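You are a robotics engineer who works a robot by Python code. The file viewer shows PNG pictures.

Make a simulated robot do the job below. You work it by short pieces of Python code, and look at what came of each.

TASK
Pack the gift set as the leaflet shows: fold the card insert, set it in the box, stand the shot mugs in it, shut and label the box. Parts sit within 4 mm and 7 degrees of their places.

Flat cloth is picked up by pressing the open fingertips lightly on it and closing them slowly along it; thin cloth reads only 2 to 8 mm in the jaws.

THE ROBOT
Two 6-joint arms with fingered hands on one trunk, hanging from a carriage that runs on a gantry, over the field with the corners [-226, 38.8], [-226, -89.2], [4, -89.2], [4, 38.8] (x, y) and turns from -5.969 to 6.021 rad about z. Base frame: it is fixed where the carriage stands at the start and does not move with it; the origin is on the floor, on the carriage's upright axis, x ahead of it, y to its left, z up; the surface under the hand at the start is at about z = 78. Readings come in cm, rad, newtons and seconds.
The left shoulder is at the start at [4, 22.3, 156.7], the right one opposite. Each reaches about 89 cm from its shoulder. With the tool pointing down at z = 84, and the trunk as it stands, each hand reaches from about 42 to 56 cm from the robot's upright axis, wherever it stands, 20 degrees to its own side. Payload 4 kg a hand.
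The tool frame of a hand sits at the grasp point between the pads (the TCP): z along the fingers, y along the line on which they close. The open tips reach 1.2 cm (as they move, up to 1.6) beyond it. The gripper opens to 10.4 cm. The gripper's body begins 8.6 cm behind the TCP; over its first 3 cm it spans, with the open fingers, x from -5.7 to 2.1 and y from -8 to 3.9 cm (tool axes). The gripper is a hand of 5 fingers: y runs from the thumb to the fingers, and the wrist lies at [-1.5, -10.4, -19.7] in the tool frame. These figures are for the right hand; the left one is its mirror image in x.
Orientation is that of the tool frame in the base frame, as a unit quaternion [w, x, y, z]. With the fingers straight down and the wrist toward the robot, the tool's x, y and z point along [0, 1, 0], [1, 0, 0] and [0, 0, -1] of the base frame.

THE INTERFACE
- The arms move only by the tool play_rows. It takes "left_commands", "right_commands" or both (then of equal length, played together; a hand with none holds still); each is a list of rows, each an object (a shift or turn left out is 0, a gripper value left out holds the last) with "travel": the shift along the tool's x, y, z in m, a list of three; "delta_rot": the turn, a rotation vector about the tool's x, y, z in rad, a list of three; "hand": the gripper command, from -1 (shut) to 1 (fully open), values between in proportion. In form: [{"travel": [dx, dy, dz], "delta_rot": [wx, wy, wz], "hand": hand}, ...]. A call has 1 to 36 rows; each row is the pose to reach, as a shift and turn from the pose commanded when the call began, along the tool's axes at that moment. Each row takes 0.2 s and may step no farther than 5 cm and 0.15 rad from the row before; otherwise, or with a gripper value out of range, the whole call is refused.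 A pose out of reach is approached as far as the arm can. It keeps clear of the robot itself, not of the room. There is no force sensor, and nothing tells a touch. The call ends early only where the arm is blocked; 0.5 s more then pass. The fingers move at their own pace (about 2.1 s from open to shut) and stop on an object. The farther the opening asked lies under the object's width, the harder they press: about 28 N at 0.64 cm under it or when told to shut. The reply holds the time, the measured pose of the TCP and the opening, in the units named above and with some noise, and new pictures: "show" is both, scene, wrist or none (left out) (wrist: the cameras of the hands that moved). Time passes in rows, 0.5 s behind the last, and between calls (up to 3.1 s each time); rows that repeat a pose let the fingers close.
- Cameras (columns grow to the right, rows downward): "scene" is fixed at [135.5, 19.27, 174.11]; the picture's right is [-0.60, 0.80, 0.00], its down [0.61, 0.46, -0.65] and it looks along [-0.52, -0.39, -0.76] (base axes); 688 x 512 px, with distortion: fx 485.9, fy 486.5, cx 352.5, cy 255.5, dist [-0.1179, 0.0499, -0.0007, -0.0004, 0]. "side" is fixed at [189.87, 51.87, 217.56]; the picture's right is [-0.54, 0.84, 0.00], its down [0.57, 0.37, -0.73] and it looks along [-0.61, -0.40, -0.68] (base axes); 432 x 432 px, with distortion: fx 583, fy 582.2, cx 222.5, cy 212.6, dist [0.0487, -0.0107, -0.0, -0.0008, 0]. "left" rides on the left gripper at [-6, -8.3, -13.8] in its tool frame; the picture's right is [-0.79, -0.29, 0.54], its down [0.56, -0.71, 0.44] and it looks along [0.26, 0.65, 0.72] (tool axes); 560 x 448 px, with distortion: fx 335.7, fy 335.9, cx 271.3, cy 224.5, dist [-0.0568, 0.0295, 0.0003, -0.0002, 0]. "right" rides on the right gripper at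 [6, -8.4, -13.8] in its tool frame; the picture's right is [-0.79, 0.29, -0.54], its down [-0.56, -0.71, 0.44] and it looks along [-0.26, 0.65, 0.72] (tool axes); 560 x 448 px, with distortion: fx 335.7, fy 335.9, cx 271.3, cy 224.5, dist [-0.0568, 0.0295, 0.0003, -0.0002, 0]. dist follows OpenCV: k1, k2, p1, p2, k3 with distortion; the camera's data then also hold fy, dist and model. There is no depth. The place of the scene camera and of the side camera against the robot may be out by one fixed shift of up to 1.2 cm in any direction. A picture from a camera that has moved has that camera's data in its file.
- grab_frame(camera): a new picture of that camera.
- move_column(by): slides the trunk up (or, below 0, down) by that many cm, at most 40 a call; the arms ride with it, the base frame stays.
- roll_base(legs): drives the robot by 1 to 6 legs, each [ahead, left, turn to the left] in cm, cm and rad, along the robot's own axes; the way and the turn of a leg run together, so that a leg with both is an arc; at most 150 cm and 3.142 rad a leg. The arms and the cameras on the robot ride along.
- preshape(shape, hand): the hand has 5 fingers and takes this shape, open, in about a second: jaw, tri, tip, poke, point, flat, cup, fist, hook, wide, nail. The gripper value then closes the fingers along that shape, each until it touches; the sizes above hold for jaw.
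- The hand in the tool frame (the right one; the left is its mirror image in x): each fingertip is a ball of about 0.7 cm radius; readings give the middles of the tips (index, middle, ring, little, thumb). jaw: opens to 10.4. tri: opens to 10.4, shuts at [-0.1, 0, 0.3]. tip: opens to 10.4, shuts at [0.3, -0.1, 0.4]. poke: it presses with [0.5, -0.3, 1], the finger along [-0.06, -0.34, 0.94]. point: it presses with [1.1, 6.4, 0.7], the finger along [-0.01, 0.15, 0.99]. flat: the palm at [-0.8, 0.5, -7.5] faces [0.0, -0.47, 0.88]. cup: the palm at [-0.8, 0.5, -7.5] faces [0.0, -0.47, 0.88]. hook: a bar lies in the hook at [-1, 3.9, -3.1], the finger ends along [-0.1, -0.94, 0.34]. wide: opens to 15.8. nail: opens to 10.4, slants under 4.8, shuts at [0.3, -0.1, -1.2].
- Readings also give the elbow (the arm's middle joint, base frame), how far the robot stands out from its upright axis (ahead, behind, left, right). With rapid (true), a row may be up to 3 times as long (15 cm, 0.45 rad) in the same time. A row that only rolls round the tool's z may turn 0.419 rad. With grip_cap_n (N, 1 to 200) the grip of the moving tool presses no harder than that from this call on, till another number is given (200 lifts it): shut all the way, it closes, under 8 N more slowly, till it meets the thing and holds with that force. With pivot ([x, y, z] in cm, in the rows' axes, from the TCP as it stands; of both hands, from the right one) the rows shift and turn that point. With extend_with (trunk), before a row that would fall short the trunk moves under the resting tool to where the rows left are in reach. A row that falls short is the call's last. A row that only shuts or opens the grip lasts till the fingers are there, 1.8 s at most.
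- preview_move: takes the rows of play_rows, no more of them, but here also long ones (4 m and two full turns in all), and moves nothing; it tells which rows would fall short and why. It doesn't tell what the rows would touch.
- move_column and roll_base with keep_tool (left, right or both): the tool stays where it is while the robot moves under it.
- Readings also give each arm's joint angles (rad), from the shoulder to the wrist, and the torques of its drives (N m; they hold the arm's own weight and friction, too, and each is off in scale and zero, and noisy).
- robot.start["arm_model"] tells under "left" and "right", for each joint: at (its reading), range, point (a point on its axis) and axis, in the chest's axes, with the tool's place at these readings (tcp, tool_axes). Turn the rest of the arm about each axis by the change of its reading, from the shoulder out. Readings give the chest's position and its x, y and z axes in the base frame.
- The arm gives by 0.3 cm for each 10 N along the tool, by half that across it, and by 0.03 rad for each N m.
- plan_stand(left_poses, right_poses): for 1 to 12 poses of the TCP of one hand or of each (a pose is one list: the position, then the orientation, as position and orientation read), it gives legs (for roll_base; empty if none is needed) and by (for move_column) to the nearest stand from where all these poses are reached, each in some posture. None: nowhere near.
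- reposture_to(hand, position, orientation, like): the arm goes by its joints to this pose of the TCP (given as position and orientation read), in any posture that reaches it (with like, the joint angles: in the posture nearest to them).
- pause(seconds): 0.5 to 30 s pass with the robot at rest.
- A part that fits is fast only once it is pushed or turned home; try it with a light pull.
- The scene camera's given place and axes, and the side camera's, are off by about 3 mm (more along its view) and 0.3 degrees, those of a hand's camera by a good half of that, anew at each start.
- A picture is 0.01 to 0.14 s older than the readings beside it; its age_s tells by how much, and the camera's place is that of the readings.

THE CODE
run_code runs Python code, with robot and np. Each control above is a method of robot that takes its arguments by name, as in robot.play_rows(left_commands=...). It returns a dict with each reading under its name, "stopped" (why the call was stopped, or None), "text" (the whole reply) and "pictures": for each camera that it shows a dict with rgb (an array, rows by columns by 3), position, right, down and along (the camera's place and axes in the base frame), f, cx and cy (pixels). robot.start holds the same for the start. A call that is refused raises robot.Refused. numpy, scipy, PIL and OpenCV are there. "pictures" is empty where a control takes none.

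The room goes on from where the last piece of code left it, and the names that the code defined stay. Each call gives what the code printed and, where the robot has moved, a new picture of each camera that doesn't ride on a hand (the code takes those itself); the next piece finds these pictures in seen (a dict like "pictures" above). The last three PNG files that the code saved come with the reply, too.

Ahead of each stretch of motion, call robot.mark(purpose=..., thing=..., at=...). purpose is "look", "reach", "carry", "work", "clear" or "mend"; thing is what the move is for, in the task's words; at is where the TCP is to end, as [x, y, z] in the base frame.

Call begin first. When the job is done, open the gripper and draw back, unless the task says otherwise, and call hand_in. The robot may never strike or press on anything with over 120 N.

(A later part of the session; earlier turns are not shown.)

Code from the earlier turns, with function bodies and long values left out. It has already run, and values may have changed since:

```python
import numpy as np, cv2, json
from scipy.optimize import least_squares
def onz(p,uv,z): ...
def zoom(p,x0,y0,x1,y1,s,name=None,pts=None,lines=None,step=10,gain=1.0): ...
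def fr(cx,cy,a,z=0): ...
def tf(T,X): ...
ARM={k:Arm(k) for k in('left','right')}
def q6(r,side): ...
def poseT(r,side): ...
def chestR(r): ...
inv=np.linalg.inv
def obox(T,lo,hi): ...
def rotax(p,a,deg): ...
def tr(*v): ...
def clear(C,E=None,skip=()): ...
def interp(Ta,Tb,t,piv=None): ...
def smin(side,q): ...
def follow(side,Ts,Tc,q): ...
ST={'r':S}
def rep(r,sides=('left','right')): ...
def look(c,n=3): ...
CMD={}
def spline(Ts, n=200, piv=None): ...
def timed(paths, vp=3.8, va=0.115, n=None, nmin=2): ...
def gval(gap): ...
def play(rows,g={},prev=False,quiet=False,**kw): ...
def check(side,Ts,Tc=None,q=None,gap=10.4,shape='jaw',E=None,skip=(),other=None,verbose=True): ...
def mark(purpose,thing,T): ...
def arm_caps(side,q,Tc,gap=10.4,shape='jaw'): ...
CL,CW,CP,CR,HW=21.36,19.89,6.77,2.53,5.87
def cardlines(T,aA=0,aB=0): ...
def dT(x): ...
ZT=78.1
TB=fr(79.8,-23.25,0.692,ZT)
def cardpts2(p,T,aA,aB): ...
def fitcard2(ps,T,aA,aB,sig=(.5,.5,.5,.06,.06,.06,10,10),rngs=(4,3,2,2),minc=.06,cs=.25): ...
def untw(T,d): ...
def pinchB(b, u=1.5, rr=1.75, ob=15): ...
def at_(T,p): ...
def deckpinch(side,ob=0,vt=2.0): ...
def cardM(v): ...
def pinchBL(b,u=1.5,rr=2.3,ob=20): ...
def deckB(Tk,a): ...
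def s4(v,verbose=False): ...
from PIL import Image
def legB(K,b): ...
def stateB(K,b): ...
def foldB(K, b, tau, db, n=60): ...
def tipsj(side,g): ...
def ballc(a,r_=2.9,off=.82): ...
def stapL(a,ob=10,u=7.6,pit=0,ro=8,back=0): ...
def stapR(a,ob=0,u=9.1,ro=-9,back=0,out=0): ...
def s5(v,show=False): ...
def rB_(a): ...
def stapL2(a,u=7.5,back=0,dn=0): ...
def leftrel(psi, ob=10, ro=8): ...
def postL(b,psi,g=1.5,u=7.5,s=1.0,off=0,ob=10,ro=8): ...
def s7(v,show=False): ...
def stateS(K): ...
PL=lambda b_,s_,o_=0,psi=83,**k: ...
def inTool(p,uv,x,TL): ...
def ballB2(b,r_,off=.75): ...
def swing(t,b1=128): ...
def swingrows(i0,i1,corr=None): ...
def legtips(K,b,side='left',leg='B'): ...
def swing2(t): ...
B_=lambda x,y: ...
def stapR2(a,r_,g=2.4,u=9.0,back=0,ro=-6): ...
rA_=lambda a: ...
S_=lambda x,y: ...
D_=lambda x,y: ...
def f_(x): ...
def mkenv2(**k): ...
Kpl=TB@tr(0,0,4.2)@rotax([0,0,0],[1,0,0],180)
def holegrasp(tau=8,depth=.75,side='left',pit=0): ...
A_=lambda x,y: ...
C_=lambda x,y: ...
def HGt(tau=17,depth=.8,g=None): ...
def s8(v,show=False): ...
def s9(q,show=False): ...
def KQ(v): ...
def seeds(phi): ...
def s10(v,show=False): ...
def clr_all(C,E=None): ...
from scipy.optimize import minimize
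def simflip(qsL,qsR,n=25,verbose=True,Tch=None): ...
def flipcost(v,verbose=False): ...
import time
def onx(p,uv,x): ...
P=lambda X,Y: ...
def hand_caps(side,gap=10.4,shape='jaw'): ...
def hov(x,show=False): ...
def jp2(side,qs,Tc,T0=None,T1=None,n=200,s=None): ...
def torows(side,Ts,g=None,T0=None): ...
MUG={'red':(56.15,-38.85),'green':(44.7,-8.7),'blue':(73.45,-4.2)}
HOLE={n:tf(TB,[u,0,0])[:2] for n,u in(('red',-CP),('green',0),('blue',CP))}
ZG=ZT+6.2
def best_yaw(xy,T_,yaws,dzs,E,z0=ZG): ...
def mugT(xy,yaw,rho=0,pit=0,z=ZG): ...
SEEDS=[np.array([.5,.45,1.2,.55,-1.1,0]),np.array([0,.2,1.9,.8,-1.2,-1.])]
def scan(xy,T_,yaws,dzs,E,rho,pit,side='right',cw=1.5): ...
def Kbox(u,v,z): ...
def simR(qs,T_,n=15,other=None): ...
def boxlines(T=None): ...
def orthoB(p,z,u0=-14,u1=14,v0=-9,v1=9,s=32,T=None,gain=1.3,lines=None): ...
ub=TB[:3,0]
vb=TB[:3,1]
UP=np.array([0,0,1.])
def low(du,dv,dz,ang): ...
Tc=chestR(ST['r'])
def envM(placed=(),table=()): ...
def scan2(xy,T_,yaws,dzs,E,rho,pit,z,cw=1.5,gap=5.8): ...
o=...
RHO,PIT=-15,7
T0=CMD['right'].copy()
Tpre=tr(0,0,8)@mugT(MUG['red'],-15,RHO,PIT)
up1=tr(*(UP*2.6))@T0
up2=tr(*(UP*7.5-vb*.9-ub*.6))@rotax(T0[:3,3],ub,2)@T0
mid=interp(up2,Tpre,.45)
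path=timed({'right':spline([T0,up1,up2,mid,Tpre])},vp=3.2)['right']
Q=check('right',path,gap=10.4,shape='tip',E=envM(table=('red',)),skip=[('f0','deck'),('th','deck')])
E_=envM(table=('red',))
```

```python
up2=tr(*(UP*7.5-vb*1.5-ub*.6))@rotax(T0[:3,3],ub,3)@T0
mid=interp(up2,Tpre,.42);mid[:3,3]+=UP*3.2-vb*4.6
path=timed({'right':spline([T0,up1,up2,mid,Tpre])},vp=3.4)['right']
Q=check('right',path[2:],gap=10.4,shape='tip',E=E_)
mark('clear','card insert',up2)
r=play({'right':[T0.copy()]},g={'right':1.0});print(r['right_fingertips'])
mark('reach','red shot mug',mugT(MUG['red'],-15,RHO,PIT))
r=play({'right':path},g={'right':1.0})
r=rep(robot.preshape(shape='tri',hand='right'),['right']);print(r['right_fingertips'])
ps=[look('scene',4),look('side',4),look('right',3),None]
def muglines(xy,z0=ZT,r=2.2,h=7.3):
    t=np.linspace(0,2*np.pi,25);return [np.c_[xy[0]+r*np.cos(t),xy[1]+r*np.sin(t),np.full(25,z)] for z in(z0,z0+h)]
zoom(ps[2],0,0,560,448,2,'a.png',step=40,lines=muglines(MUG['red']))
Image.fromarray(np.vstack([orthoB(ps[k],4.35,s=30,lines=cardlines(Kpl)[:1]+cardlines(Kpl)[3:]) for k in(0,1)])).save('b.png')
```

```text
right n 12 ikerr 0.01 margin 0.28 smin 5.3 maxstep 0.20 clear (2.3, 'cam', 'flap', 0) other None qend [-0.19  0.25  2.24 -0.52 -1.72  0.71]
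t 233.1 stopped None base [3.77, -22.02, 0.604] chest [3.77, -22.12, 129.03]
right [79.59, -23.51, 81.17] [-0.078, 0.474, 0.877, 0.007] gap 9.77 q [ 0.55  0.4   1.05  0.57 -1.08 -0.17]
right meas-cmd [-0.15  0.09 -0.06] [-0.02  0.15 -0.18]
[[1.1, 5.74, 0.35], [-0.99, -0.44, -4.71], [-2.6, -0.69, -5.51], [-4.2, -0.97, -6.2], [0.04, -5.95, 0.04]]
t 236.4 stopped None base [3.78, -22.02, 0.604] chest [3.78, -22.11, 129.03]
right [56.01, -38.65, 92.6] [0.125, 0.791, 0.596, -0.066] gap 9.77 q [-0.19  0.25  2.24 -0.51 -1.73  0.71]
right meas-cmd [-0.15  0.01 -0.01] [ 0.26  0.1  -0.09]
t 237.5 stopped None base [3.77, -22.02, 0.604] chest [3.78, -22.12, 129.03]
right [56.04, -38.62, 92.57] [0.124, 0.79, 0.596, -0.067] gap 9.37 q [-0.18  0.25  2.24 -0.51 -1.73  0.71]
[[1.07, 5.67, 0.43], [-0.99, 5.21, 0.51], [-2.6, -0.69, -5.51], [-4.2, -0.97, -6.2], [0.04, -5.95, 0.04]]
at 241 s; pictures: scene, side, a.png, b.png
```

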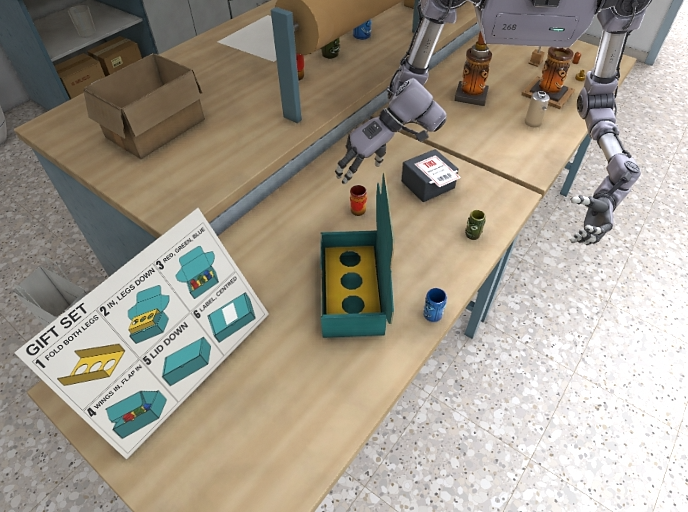

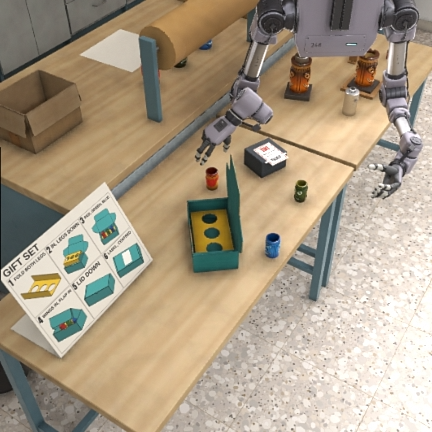

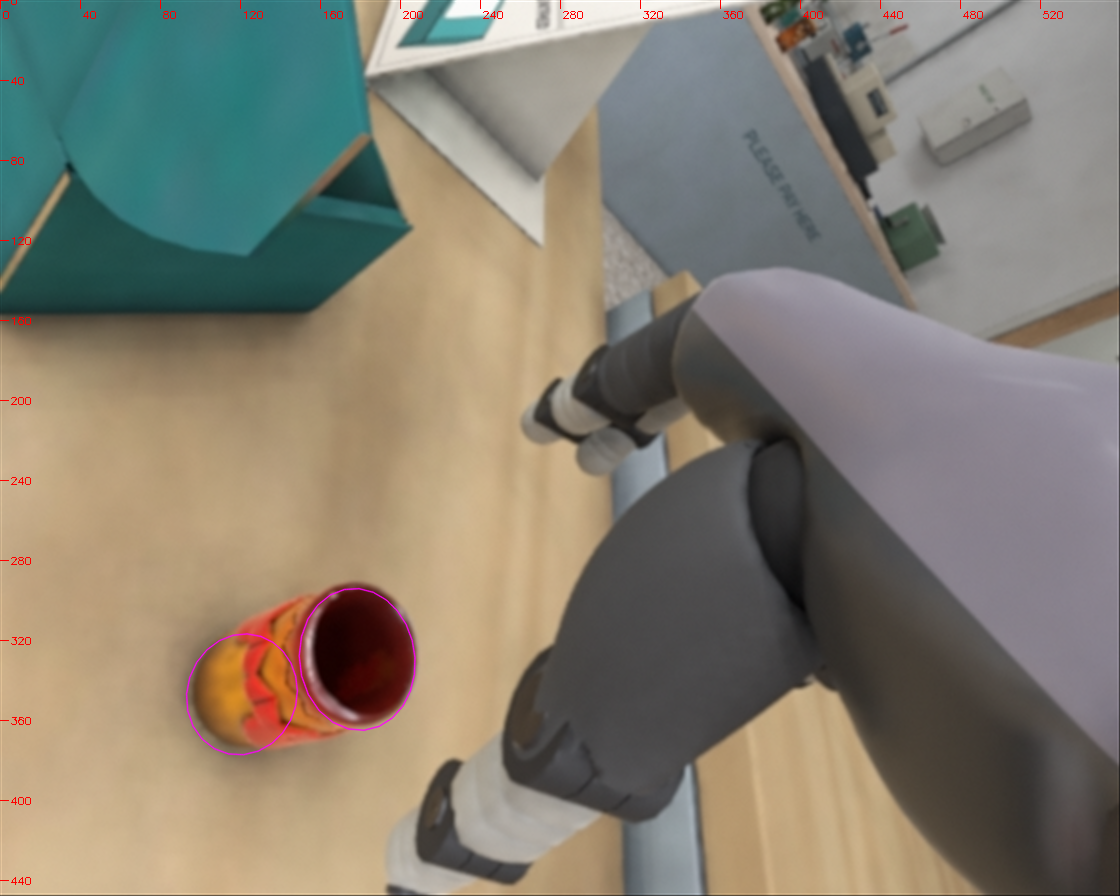

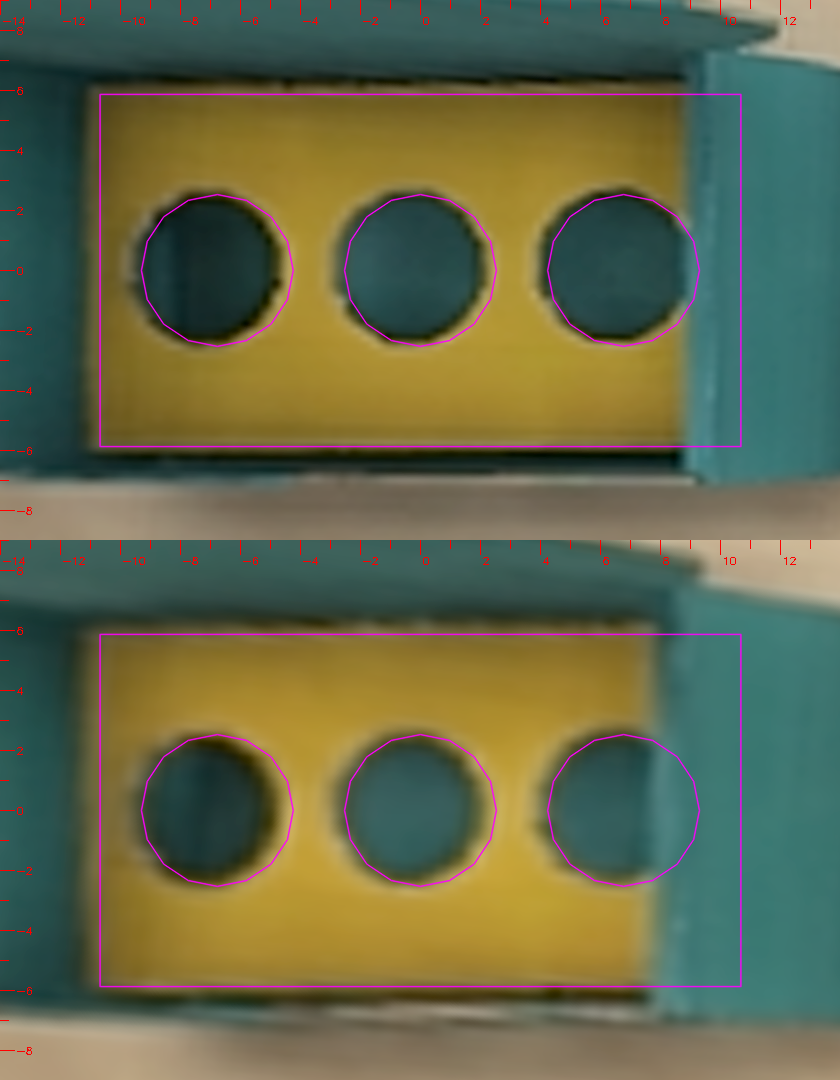

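```python
zoom(ps[2],80,275,225,395,7,'a.png',step=10,gain=1.2)
zoom(ps[0],340,178,378,220,18,'b.png',step=10,lines=muglines(MUG['red']))
```

```text
at 241 s; pictures: a.png, b.png
```

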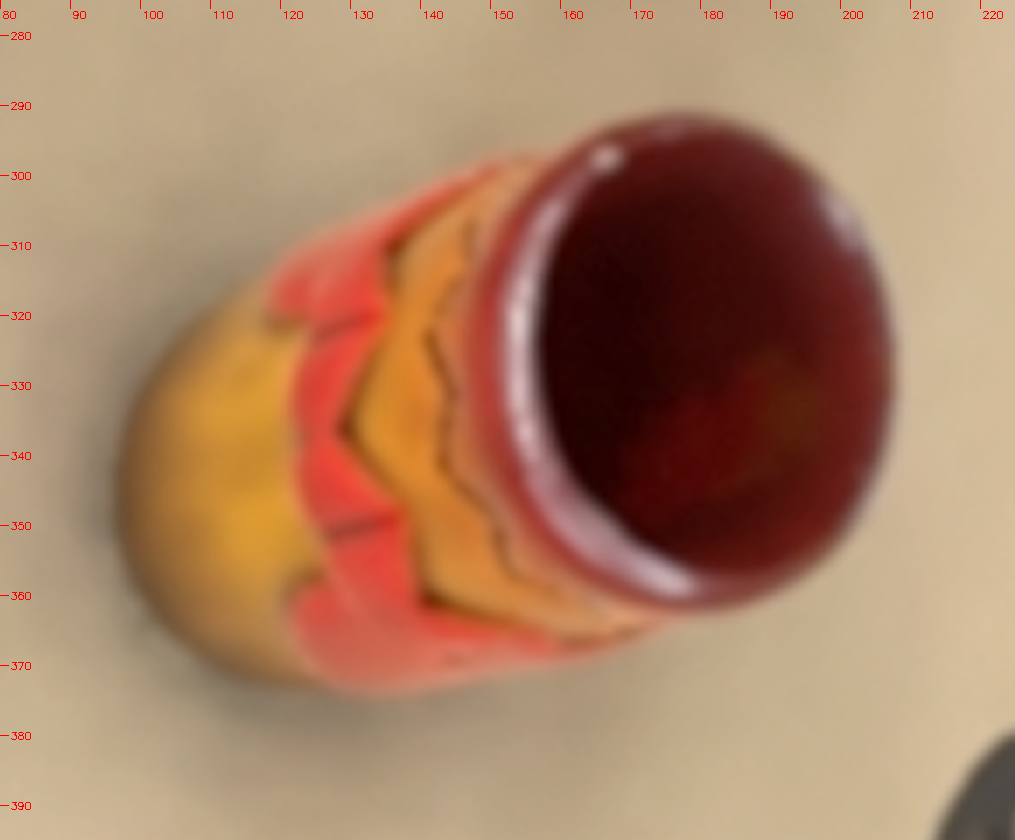

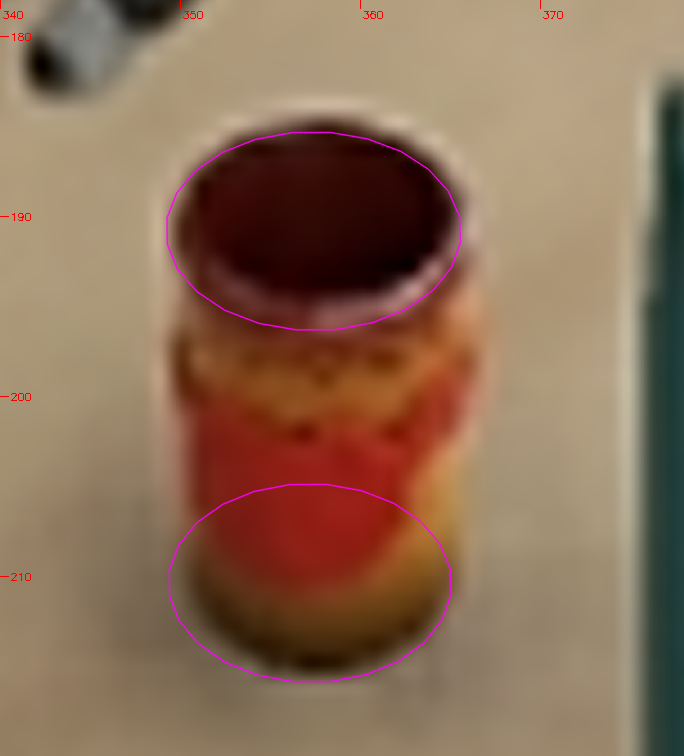

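```python
def fitcirc(p,uvs,z):
    P=np.array([onz(p,uv,z) for uv in uvs])[:,:2]
    f=least_squares(lambda x:np.linalg.norm(P-x[:2],axis=1)-x[2],np.r_[P.mean(0),2.2]);return f.x,f.fun.round(2)
Z=lambda X,Y:(80+X/7,275+Y/7)
rim=[Z(680,110),Z(893,370),Z(700,612),Z(480,370),Z(810,170),Z(835,540),Z(548,175),Z(545,545)]
for z in(85.1,85.35,85.6):print(z,fitcirc(ps[2],rim,z))
bot=[Z(115,490),Z(150,390),Z(160,610),Z(240,675),Z(220,310)]
print(fitcirc(ps[2],bot,78.4))
print(ps[2]['position'])
```

```text
85.1 (array([ 56.42, -38.98,   2.27]), array([ 0.02,  0.02, -0.02,  0.  ,  0.01, -0.04, -0.05,  0.05]))
85.35 (array([ 56.32, -38.82,   2.24]), array([ 0.02,  0.02, -0.02,  0.  ,  0.01, -0.04, -0.05,  0.05]))
85.6 (array([ 56.23, -38.66,   2.21]), array([ 0.02,  0.02, -0.02,  0.  ,  0.01, -0.03, -0.05,  0.05]))
(array([ 56.3 , -38.82,   2.06]), array([ 0.05, -0.04, -0.03,  0.01,  0.01]))
[ 49.35 -26.79 103.64]
at 241 s; pictures: none, as the robot has not moved
```

```python
MUG['red']=(56.33,-38.85)
Tg=mugT(MUG['red'],-15,RHO,PIT,84.0)
path=timed({'right':spline([CMD['right'],tr(0,0,3)@Tg,Tg])},vp=2.2)['right'];print(len(path))
Q=check('right',path,gap=7,shape='tri',E=envM())
gs=[gval(g_) for g_ in np.linspace(9.3,6.4,len(path))]
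r=play({'right':path},g={'right':gs});print(r['right_fingertips'])
r=play({'right':[CMD['right'].copy()]},g={'right':-1.0},grip_cap_n=10);print(r['right_fingertips'])
ps=[look('scene',3),None,look('right',2),None]
zoom(ps[2],0,0,560,448,2,'a.png',step=40,lines=muglines(MUG['red']));zoom(ps[0],325,140,405,225,10,'b.png',step=10,lines=muglines(MUG['red']))
```

```text
6
right n 6 ikerr 0.01 margin 0.29 smin 6.8 maxstep 0.06 clear (4.6, 'th', 'table', 5) other None qend [-0.27  0.19  2.02 -0.57 -1.46  0.85]
t 244.4 stopped None base [3.77, -22.02, 0.604] chest [3.77, -22.12, 129.03]
right [56.29, -38.66, 84.41] [0.124, 0.79, 0.596, -0.067] gap 6.87 q [-0.27  0.2   2.03 -0.56 -1.47  0.85]
right meas-cmd [-0.05 -0.    0.1 ] [ 0.27  0.27 -0.05]
[[0.99, 4.43, 0.4], [-0.98, 4.01, 0.38], [-2.6, -0.69, -5.51], [-4.2, -0.97, -6.2], [-0.06, -3.95, 0.34]]
t 245.9 stopped None base [3.77, -22.02, 0.604] chest [3.79, -22.12, 129.03]
right [56.35, -38.65, 84.34] [0.125, 0.79, 0.596, -0.068] gap 4.31 q [-0.27  0.2   2.03 -0.56 -1.47  0.85]
right meas-cmd [0.01 0.01 0.03] [ 0.11  0.29 -0.05]
[[0.82, 2.44, 0.36], [-1.02, 2.9, 0.38], [-2.6, -0.69, -5.51], [-4.2, -0.97, -6.2], [0.0, -3.29, 0.33]]
at 246 s; pictures: scene, side, a.png, b.png
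```

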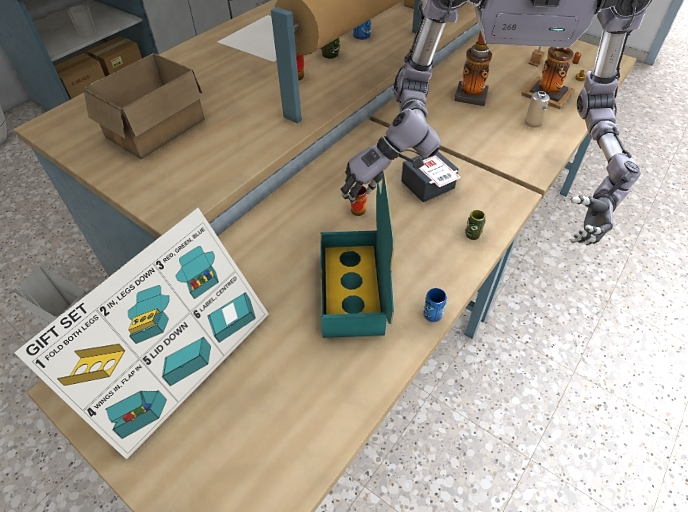

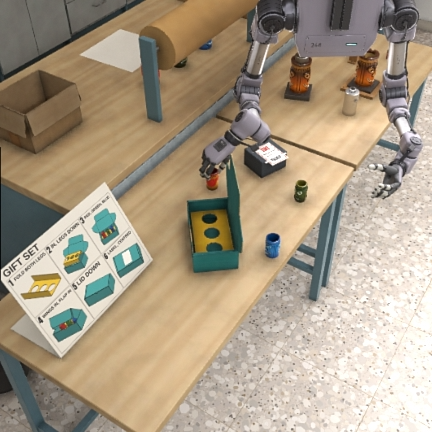

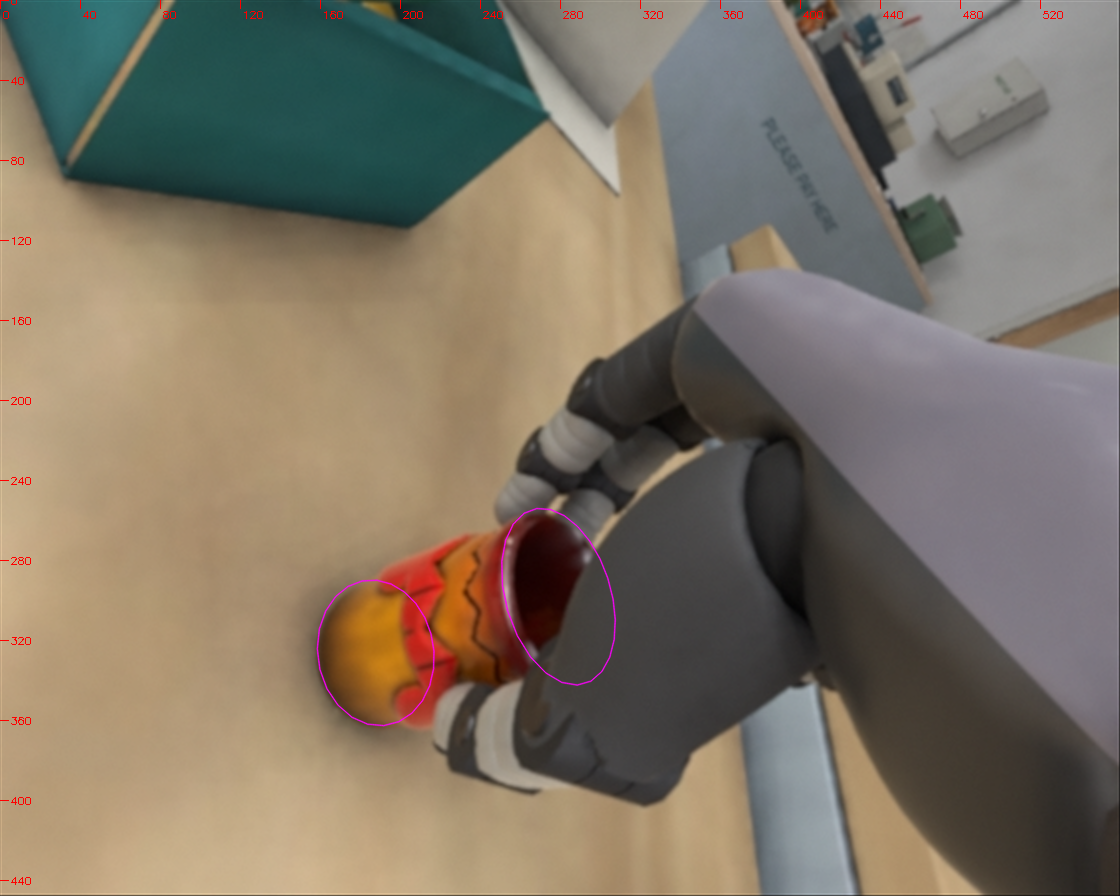

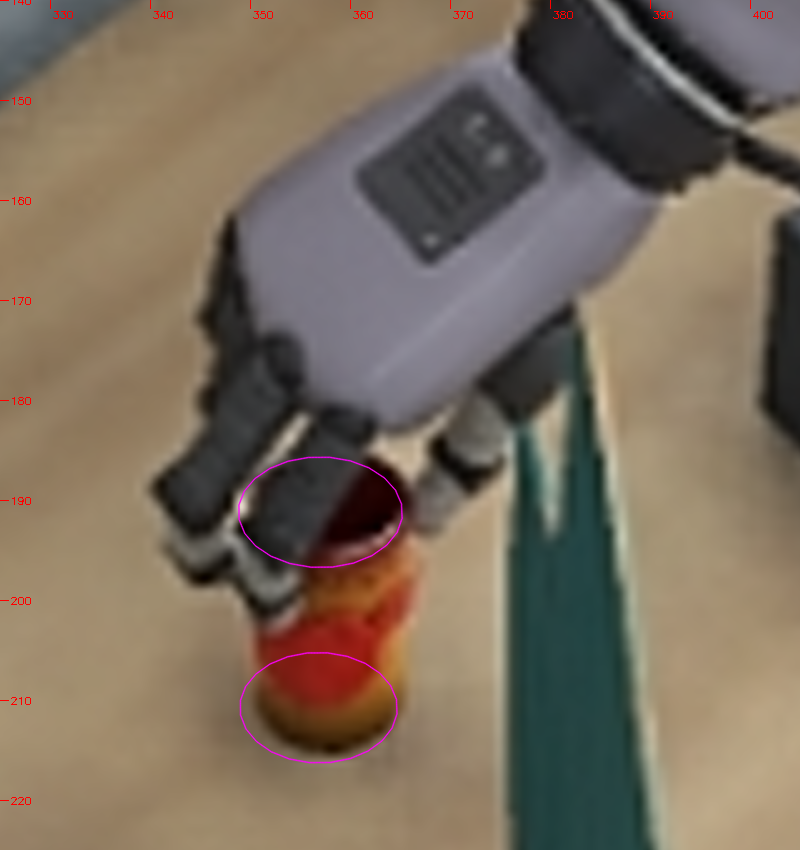

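```python
ps=[look('scene',2),None,look('right',2),None]
zoom(ps[2],140,230,330,420,5,'a.png',step=20,lines=muglines(MUG['red']),gain=1.2);zoom(ps[0],335,170,385,220,14,'b.png',step=10)
Tgrip=poseT(ST['r'],'right');Mug0=tr(*MUG['red'],ZT);MinH=inv(Tgrip)@Mug0
HOLE={n:tf(TB,[u-.2,.08,0])[:2] for n,u in(('red',-CP),('green',0),('blue',CP))}
def placeT(n,dyaw,dz): return tr(*HOLE[n],ZT+.21+dz)@rotax([0,0,0],[0,0,1],dyaw)@inv(MinH)
def mugcaps(T): M=T@MinH;return [(tf(M,[0,0,2.2]),tf(M,[0,0,5.1]),2.4,'mug')]
T0=CMD['right'].copy();Tend=placeT('red',130,5.6)
k1=tr(0,0,5)@T0
def via(u,v,dz,dyaw): return tr(*tf(TB,[u,v,0])[:2],ZT+dz)@rotax([0,0,0],[0,0,1],dyaw)@inv(MinH)
keys=[T0,k1,via(-24,-.5,10.5,25),via(-16,-2.5,12.5,70),via(-9.5,-1.2,11.5,115),placeT('red',130,8.5),Tend]
path=timed({'right':spline(keys,piv=MinH[:3,3])},vp=3.4,va=.125)['right']
Q=check('right',path,gap=4.4,shape='tri',E=envM())
for T,q in zip(path,Q):print(tf(inv(TB),(T@MinH)[:3,3]).round(1),q.round(1),round(smin('right',q),1),clear(arm_caps('right',q,Tc,4.4,'tri'),envM())[:1],clear(mugcaps(T),envM())[0])
```

```text
right n 23 ikerr 11.87 margin 0.00 smin 0.0 maxstep 1.31 clear (-7.5, 'elbow', 'roll', 7) other None qend [-1.15  2.32  1.25  0.75  0.93  0.29]
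[-28.    2.9   1.1] [-0.3  0.2  2.1 -0.6 -1.5  0.8] 8.6 [(5.1, 'palm', 'wingN2')] (0.9, 'mug', 'table')
[-28.    2.9   3.9] [-0.2  0.2  2.1 -0.5 -1.6  0.8] 7.8 [(5.2, 'palm', 'wingN2')] (3.7, 'mug', 'table')
[-27.5   2.5   7. ] [-0.2  0.3  2.2 -0.5 -1.6  0.7] 6.7 [(5.8, 'f0', 'wingN2')] (6.8, 'mug', 'table')
[-26.3   1.5   8.6] [-0.2  0.4  2.3 -0.3 -1.6  0.7] 5.6 [(5.9, 'f0', 'wingN2')] (7.2, 'mug', 'wingN2')
[-25.2   0.5   9.7] [-0.3  0.6  2.3 -0.2 -1.6  0.7] 4.5 [(3.3, 'elbow', 'roll')] (6.9, 'mug', 'wingN2')
[-24.1  -0.4  10.4] [-0.3  0.7  2.3 -0.  -1.5  0.8] 3.3 [(-1.6, 'elbow', 'roll')] (6.8, 'mug', 'wingN2')
[-23.   -1.2  11. ] [-0.4  1.   2.3  0.1 -1.3  0.9] 1.7 [(-5.9, 'elbow', 'roll')] (6.8, 'mug', 'wingN2')
[-21.8  -1.7  11.4] [-0.5  1.2  2.3  0.2 -1.1  1.1] 0.0 [(-7.5, 'elbow', 'roll')] (6.8, 'mug', 'wingN2')
[-20.5  -2.1  11.8] [-0.8  1.6  2.2  0.1 -0.8  1.4] 2.9 [(-3.9, 'elbow', 'roll')] (6.7, 'mug', 'wingN2')
[-19.2  -2.3  12.1] [-0.7  1.6  2.2  0.2 -0.7  1.2] 2.5 [(-4.1, 'elbow', 'roll')] (6.7, 'mug', 'wallN')
[-17.9  -2.4  12.4] [-0.7  1.6  2.1  0.2 -0.5  1.1] 2.2 [(-3.7, 'elbow', 'roll')] (6.0, 'mug', 'wallN')
[-16.6  -2.5  12.5] [-0.5  1.4  2.1  0.6 -0.6  0.5] 0.4 [(-7.1, 'elbow', 'roll')] (5.3, 'mug', 'wallN')
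[-15.5  -2.5  12.5] [-0.5  1.5  2.1  0.7 -0.5  0.4] 0.5 [(-7.1, 'elbow', 'roll')] (4.7, 'mug', 'wallN')
[-14.4  -2.5  12.4] [-0.7  1.7  2.   0.7 -0.2  0.4] 1.3 [(-1.6, 'elbow', 'roll')] (4.3, 'mug', 'wallN')
[-13.5  -2.3  12.4] [-0.6  1.7  2.   1.  -0.2  0.1] 1.4 [(-2.7, 'elbow', 'roll')] (4.0, 'mug', 'wallN')
[-12.5  -2.1  12.2] [-0.7  1.9  1.9  1.7 -0.  -0.5] 0.1 [(3.8, 'f0', 'flap')] (3.8, 'mug', 'wallN')
[-11.5  -1.9  12. ] [-0.7  2.   1.9  1.8  0.1 -0.6] 0.9 [(2.5, 'f0', 'flap')] (3.6, 'mug', 'wallN')
[-10.5  -1.6  11.8] [-0.9  2.   1.6  0.5  0.5  0.5] 4.4 [(3.2, 'f0', 'flap')] (3.4, 'mug', 'wallN')
[-9.5 -1.2 11.5] [-1.   2.1  1.5  0.6  0.6  0.5] 6.2 [(2.8, 'f0', 'flap')] (3.4, 'mug', 'wallN')
[-8.3 -0.6 10.8] [-1.1  2.2  1.4  0.6  0.8  0.4] 6.8 [(2.3, 'f0', 'flap')] (3.4, 'mug', 'wallN')
[-7.1 -0.   9.4] [-1.2  2.3  1.3  0.7  0.9  0.4] 6.4 [(2.0, 'f0', 'flap')] (3.1, 'mug', 'wallN')
[-7.   0.1  6.8] [-1.2  2.3  1.3  0.7  0.9  0.3] 6.2 [(2.1, 'f0', 'flap')] (2.2, 'mug', 'wallN')
[-7.   0.1  5.8] [-1.2  2.3  1.3  0.7  0.9  0.3] 6.2 [(2.1, 'f0', 'flap')] (1.3, 'mug', 'deck')
at 246 s; pictures: a.png, b.png
```

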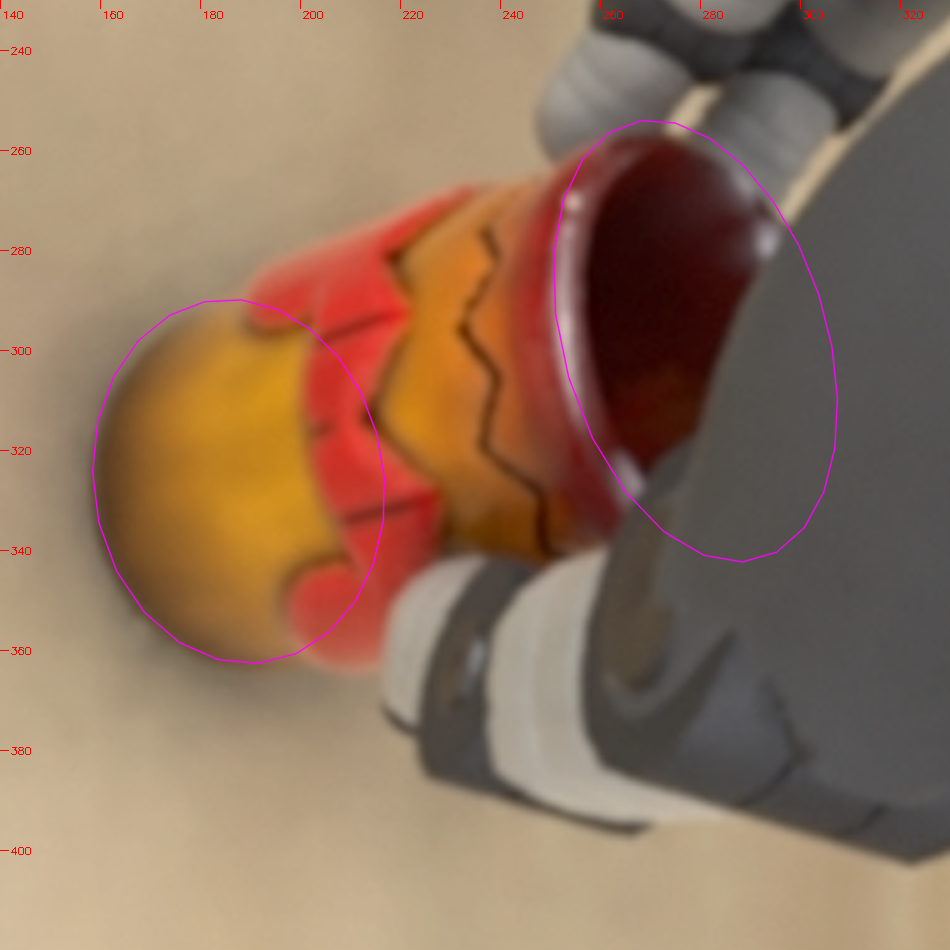

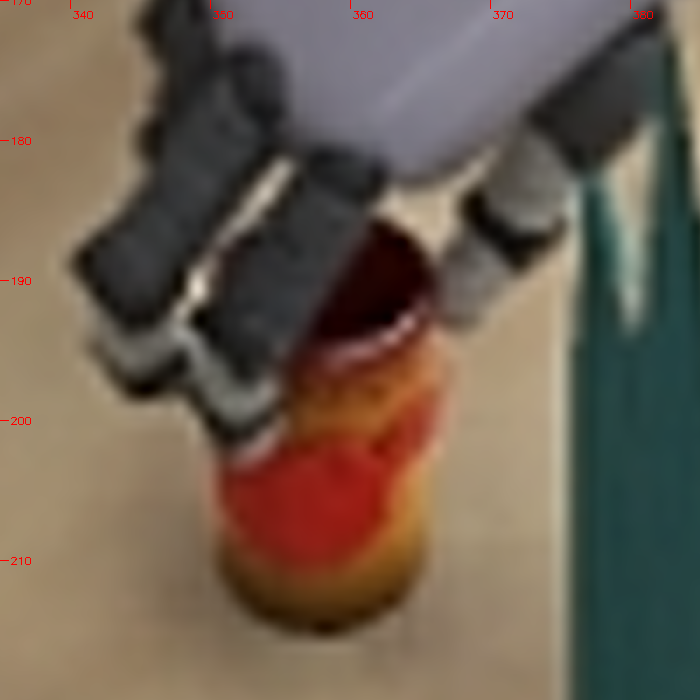

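```python
def pathscore(keys,E,gap=4.4,q0=None,n=16,show=False,piv=None,withmug=True,skipend=2):
    P=spline(keys,n=n,piv=piv);q=q6(ST['r'],'right') if q0 is None else q0;iT=inv(Tc);sc=[]
    for i,T in enumerate(P):
        q,e=ARM['right'].ik(iT@T,q,it=25)
        c=clear(arm_caps('right',q,Tc,gap,'tri'),E)[0];cm=clear(mugcaps(T),E)[0] if withmug and 1<i<n-skipend else (9,)
        s=smin('right',q);m=ARM['right'].margin(q);big=c[1] in('elbow','upper','fore')
        sc.append(min(s/5,m/.22,c[0]/(5 if big else 2.2),cm[0]/3)-e)
        if show:print(tf(inv(TB),(T@MinH)[:3,3] if withmug else T[:3,3]).round(1),q.round(1),round(s,1),c,cm)
    sc=np.array(sc);return -(np.minimum(sc,1.1).min()+.3*np.minimum(sc,1.1).mean())
def mk(x): return [T0,tr(0,0,4)@T0,via(*x[0:4]),via(*x[4:8]),via(*x[8:12]),placeT('red',130,8),Tend]
x0=np.array([-21,-1,10,10, -12,-2.5,11.5,45, -7.5,-1.5,11,100.])
t0=time.time()
f=minimize(lambda x:pathscore(mk(x),envM(),piv=MinH[:3,3])+.0005*np.sum(((x-x0)/np.tile([1,1,1,5],3))**2),x0,method='Nelder-Mead',options=dict(maxfev=400,initial_simplex=np.vstack([x0,x0+np.diag(np.tile([2,1.5,1.5,-10],3))])))
print(time.time()-t0,f.x,f.fun);pathscore(mk(f.x),envM(),piv=MinH[:3,3],show=True,n=22);xR=f.x
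```

```text
26.372092723846436 [-21.32  -1.07   9.86  11.12 -11.46  -2.33  11.81  42.78  -6.44  -1.7   10.81 100.95] -1.0888547066338585
[-28.    2.9  -0. ] [-0.3  0.2  2.  -0.6 -1.5  0.9] 8.8 (4.7, 'th', 'table') (9,)
[-28.    2.9   3.3] [-0.2  0.2  2.1 -0.5 -1.6  0.8] 8.0 (5.1, 'palm', 'wingN2') (9,)
[-27.2   2.4   5.9] [-0.2  0.3  2.2 -0.5 -1.6  0.8] 7.3 (5.3, 'palm', 'wingN2') (5.7, 'mug', 'table')
[-24.7   0.8   8.1] [-0.1  0.3  2.2 -0.4 -1.7  0.7] 6.7 (5.6, 'palm', 'wingN2') (6.3, 'mug', 'wingN2')
[-21.9  -0.8   9.6] [-0.1  0.4  2.1 -0.3 -1.6  0.7] 6.4 (5.0, 'th', 'wingN2') (6.0, 'mug', 'wingN2')
[-19.6  -1.7  10.4] [-0.   0.5  2.1 -0.2 -1.6  0.6] 6.4 (4.4, 'th', 'wingN2') (6.0, 'mug', 'wallN')
[-16.9  -2.2  11. ] [ 0.   0.5  2.1 -0.1 -1.5  0.5] 6.5 (4.3, 'th', 'wingN2') (4.3, 'mug', 'wallN')
[-14.2  -2.3  11.5] [ 0.1  0.5  2.   0.  -1.5  0.4] 6.7 (4.5, 'palm', 'flap') (3.4, 'mug', 'wallN')
[-12.2  -2.4  11.8] [ 0.1  0.6  2.   0.1 -1.4  0.3] 6.8 (3.9, 'palm', 'flap') (3.3, 'mug', 'wallN')
[-11.   -2.3  11.8] [ 0.1  0.6  2.   0.3 -1.3  0.2] 6.8 (3.8, 'palm', 'flap') (3.4, 'mug', 'wallN')
[-10.   -2.3  11.8] [ 0.1  0.7  2.   0.4 -1.2  0.1] 6.8 (3.8, 'palm', 'flap') (3.5, 'mug', 'wallN')
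[-9.2 -2.2 11.7] [ 0.1  0.7  1.9  0.5 -1.2 -0. ] 6.9 (3.8, 'palm', 'flap') (3.7, 'mug', 'wallN')
[-8.4 -2.2 11.6] [ 0.1  0.8  1.9  0.7 -1.1 -0.2] 7.0 (3.8, 'palm', 'flap') (3.9, 'mug', 'wallN')
[-7.8 -2.2 11.5] [ 0.1  0.8  1.8  0.8 -1.1 -0.3] 7.1 (3.8, 'elbow', 'roll') (4.2, 'mug', 'wallN')
[-7.2 -2.1 11.3] [ 0.2  0.8  1.8  1.  -1.1 -0.5] 7.2 (3.8, 'f0', 'flap') (4.4, 'mug', 'wallN')
[-6.8 -2.  11.1] [ 0.2  0.8  1.7  1.1 -1.1 -0.7] 7.4 (3.8, 'f0', 'flap') (4.5, 'mug', 'wallN')
[-6.5 -1.8 10.9] [ 0.3  0.8  1.7  1.2 -1.2 -0.9] 7.4 (3.5, 'f0', 'flap') (4.5, 'mug', 'wallN')
[-6.4 -1.5 10.6] [ 0.3  0.8  1.6  1.3 -1.3 -1. ] 7.4 (3.0, 'f0', 'flap') (4.5, 'mug', 'wallN')
[-6.5 -0.9 10.2] [ 0.4  0.8  1.5  1.4 -1.4 -1.2] 7.2 (2.5, 'f0', 'lid') (4.1, 'mug', 'wallN')
[-6.8 -0.3  9.5] [ 0.5  0.8  1.4  1.4 -1.5 -1.4] 7.0 (2.0, 'f0', 'lid') (3.5, 'mug', 'wallN')
[-7.   0.1  8.5] [ 0.5  0.7  1.3  1.4 -1.6 -1.5] 6.8 (1.7, 'f0', 'lid') (9,)
[-7.   0.1  5.8] [ 0.5  0.7  1.3  1.4 -1.6 -1.6] 6.6 (1.7, 'f0', 'lid') (9,)
at 246 s; pictures: none, as the robot has not moved
```

```python
path=timed({'right':spline(mk(xR),piv=MinH[:3,3])},vp=3.4,va=.128)['right'];print(len(path))
Q=check('right',path,gap=4.4,shape='tri',E=envM())
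mark('carry','red shot mug',placeT('red',130,0))
r=play({'right':path});print(r['right_fingertips'])
def mugl(M,r0=2.06,r1=2.24,h=7.25):
    t=np.linspace(0,2*np.pi,25);return [tf(M,np.c_[rr*np.cos(t),rr*np.sin(t),np.full(25,z)]) for z,rr in((.25,r0),(h,r1))]
def holel(n,z=ZT+4.35):
    t=np.radians(np.arange(15,376,30))+.692;return [np.c_[HOLE[n][0]+2.6*np.cos(t),HOLE[n][1]+2.6*np.sin(t),np.full(len(t),z)]]
ps=[look('scene',4),look('side',4),look('right',3),None];Mn=poseT(r,'right')@MinH
L=mugl(Mn)+holel('red')+holel('green')
zoom(ps[2],0,0,560,448,2,'a.png',step=40,lines=L,gain=1.4);zoom(ps[0],315,195,390,295,10,'b.png',step=10,lines=L,gain=1.2)
```

```text
24
right n 24 ikerr 0.02 margin 0.34 smin 6.4 maxstep 0.17 clear (1.7, 'f0', 'lid', 22) other None qend [ 0.49  0.69  1.27  1.38 -1.56 -1.57]
t 251.2 stopped None base [3.78, -22.02, 0.604] chest [3.77, -22.12, 129.03]
right [74.05, -27.7, 90.23] [0.114, -0.206, 0.968, 0.084] gap 3.86 q [ 0.49  0.69  1.27  1.39 -1.57 -1.57]
right meas-cmd [-0.17  0.05  0.08] [-0.07  0.04 -0.04]
[[0.81, 2.38, 0.38], [-1.06, 2.61, 0.4], [-2.75, -0.58, -6.44], [-4.25, -0.77, -7.03], [-0.01, -3.03, 0.29]]
at 251 s; pictures: scene, side, a.png, b.png
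```

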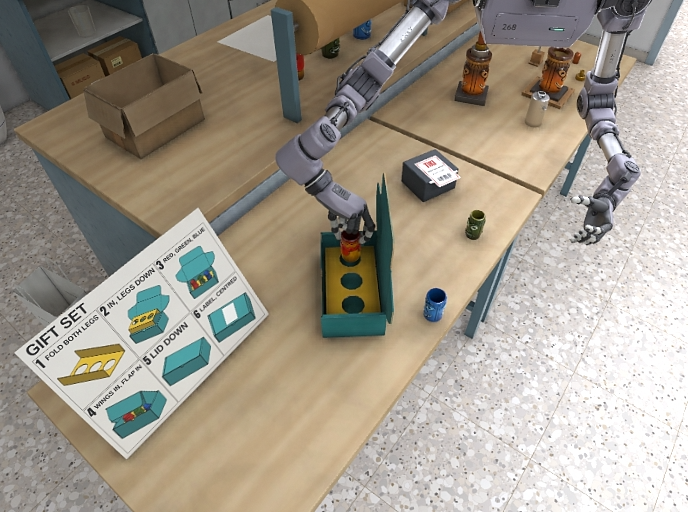

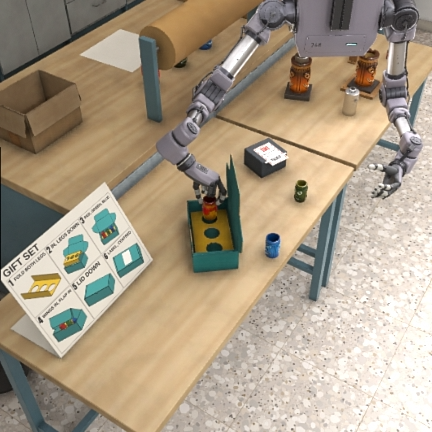

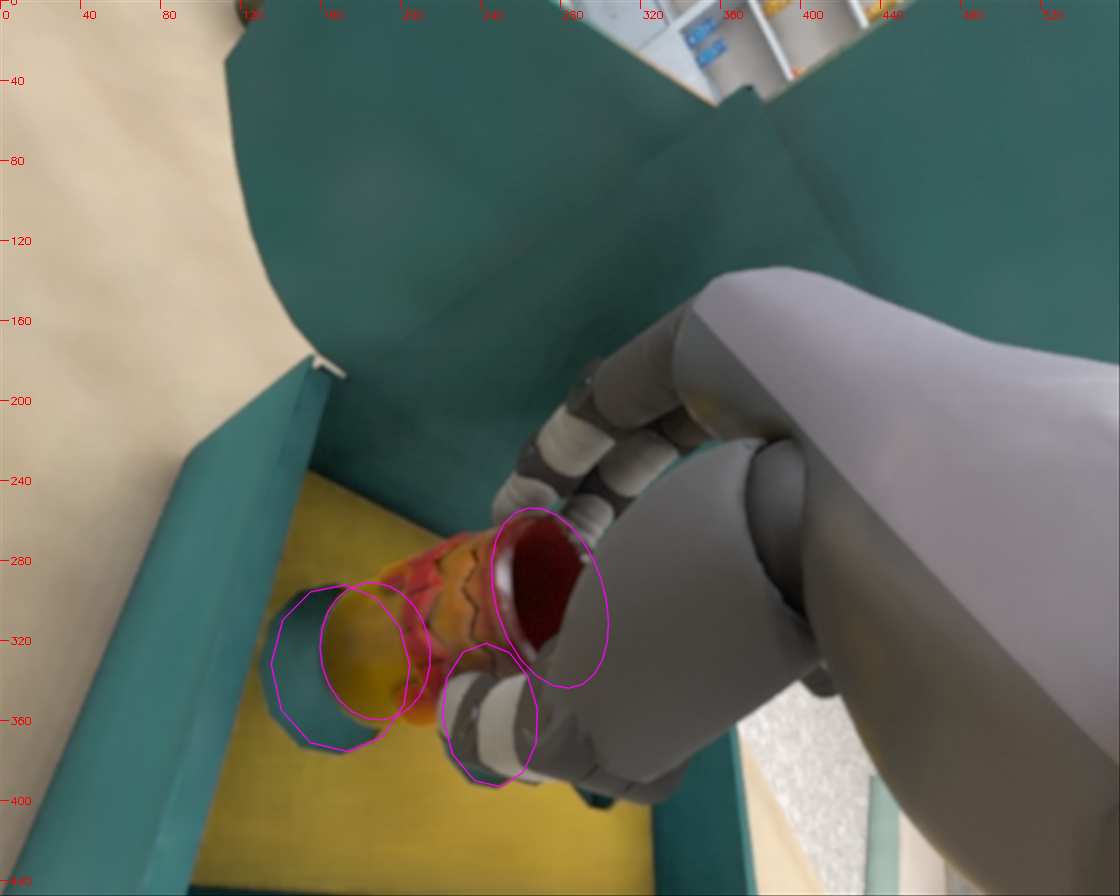

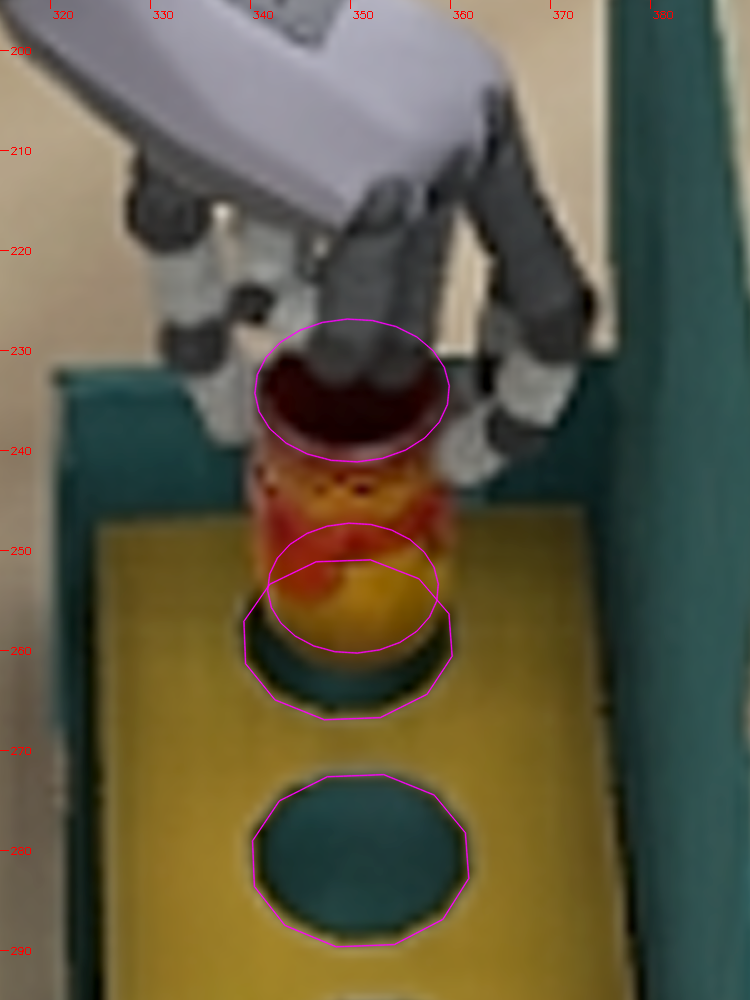

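```python
def foot(M,r=2.28,z=ZT+4.35):
    t=np.linspace(0,2*np.pi,33);return [np.c_[M[0,3]+r*np.cos(t),M[1,3]+r*np.sin(t),np.full(33,z)]]
print(tf(inv(TB),Mn[:3,3]),Mn[:3,2], tf(inv(TB),np.array(ps[2]['position'])))
A=orthoB(ps[2],4.35,-14,-2,-8,8,s=55,gain=1.7,lines=foot(Mn)+holel('red'));B=orthoB(ps[2],8.23,-14,-2,-8,8,s=55,gain=1.7,lines=boxlines()[:2])
Image.fromarray(np.hstack([A,B])).save('a.png')
A=orthoB(ps[0],4.35,-14,-2,-8,8,s=55,gain=1.4,lines=foot(Mn)+holel('red'));B=orthoB(ps[0],8.23,-14,-2,-8,8,s=55,gain=1.4,lines=boxlines()[:2])
Image.fromarray(np.hstack([A,B])).save('b.png')
```

```text
[-7.08  0.22  5.89] [0. 0. 1.] [-18.87  -6.56  23.23]
at 251 s; pictures: a.png, b.png
```

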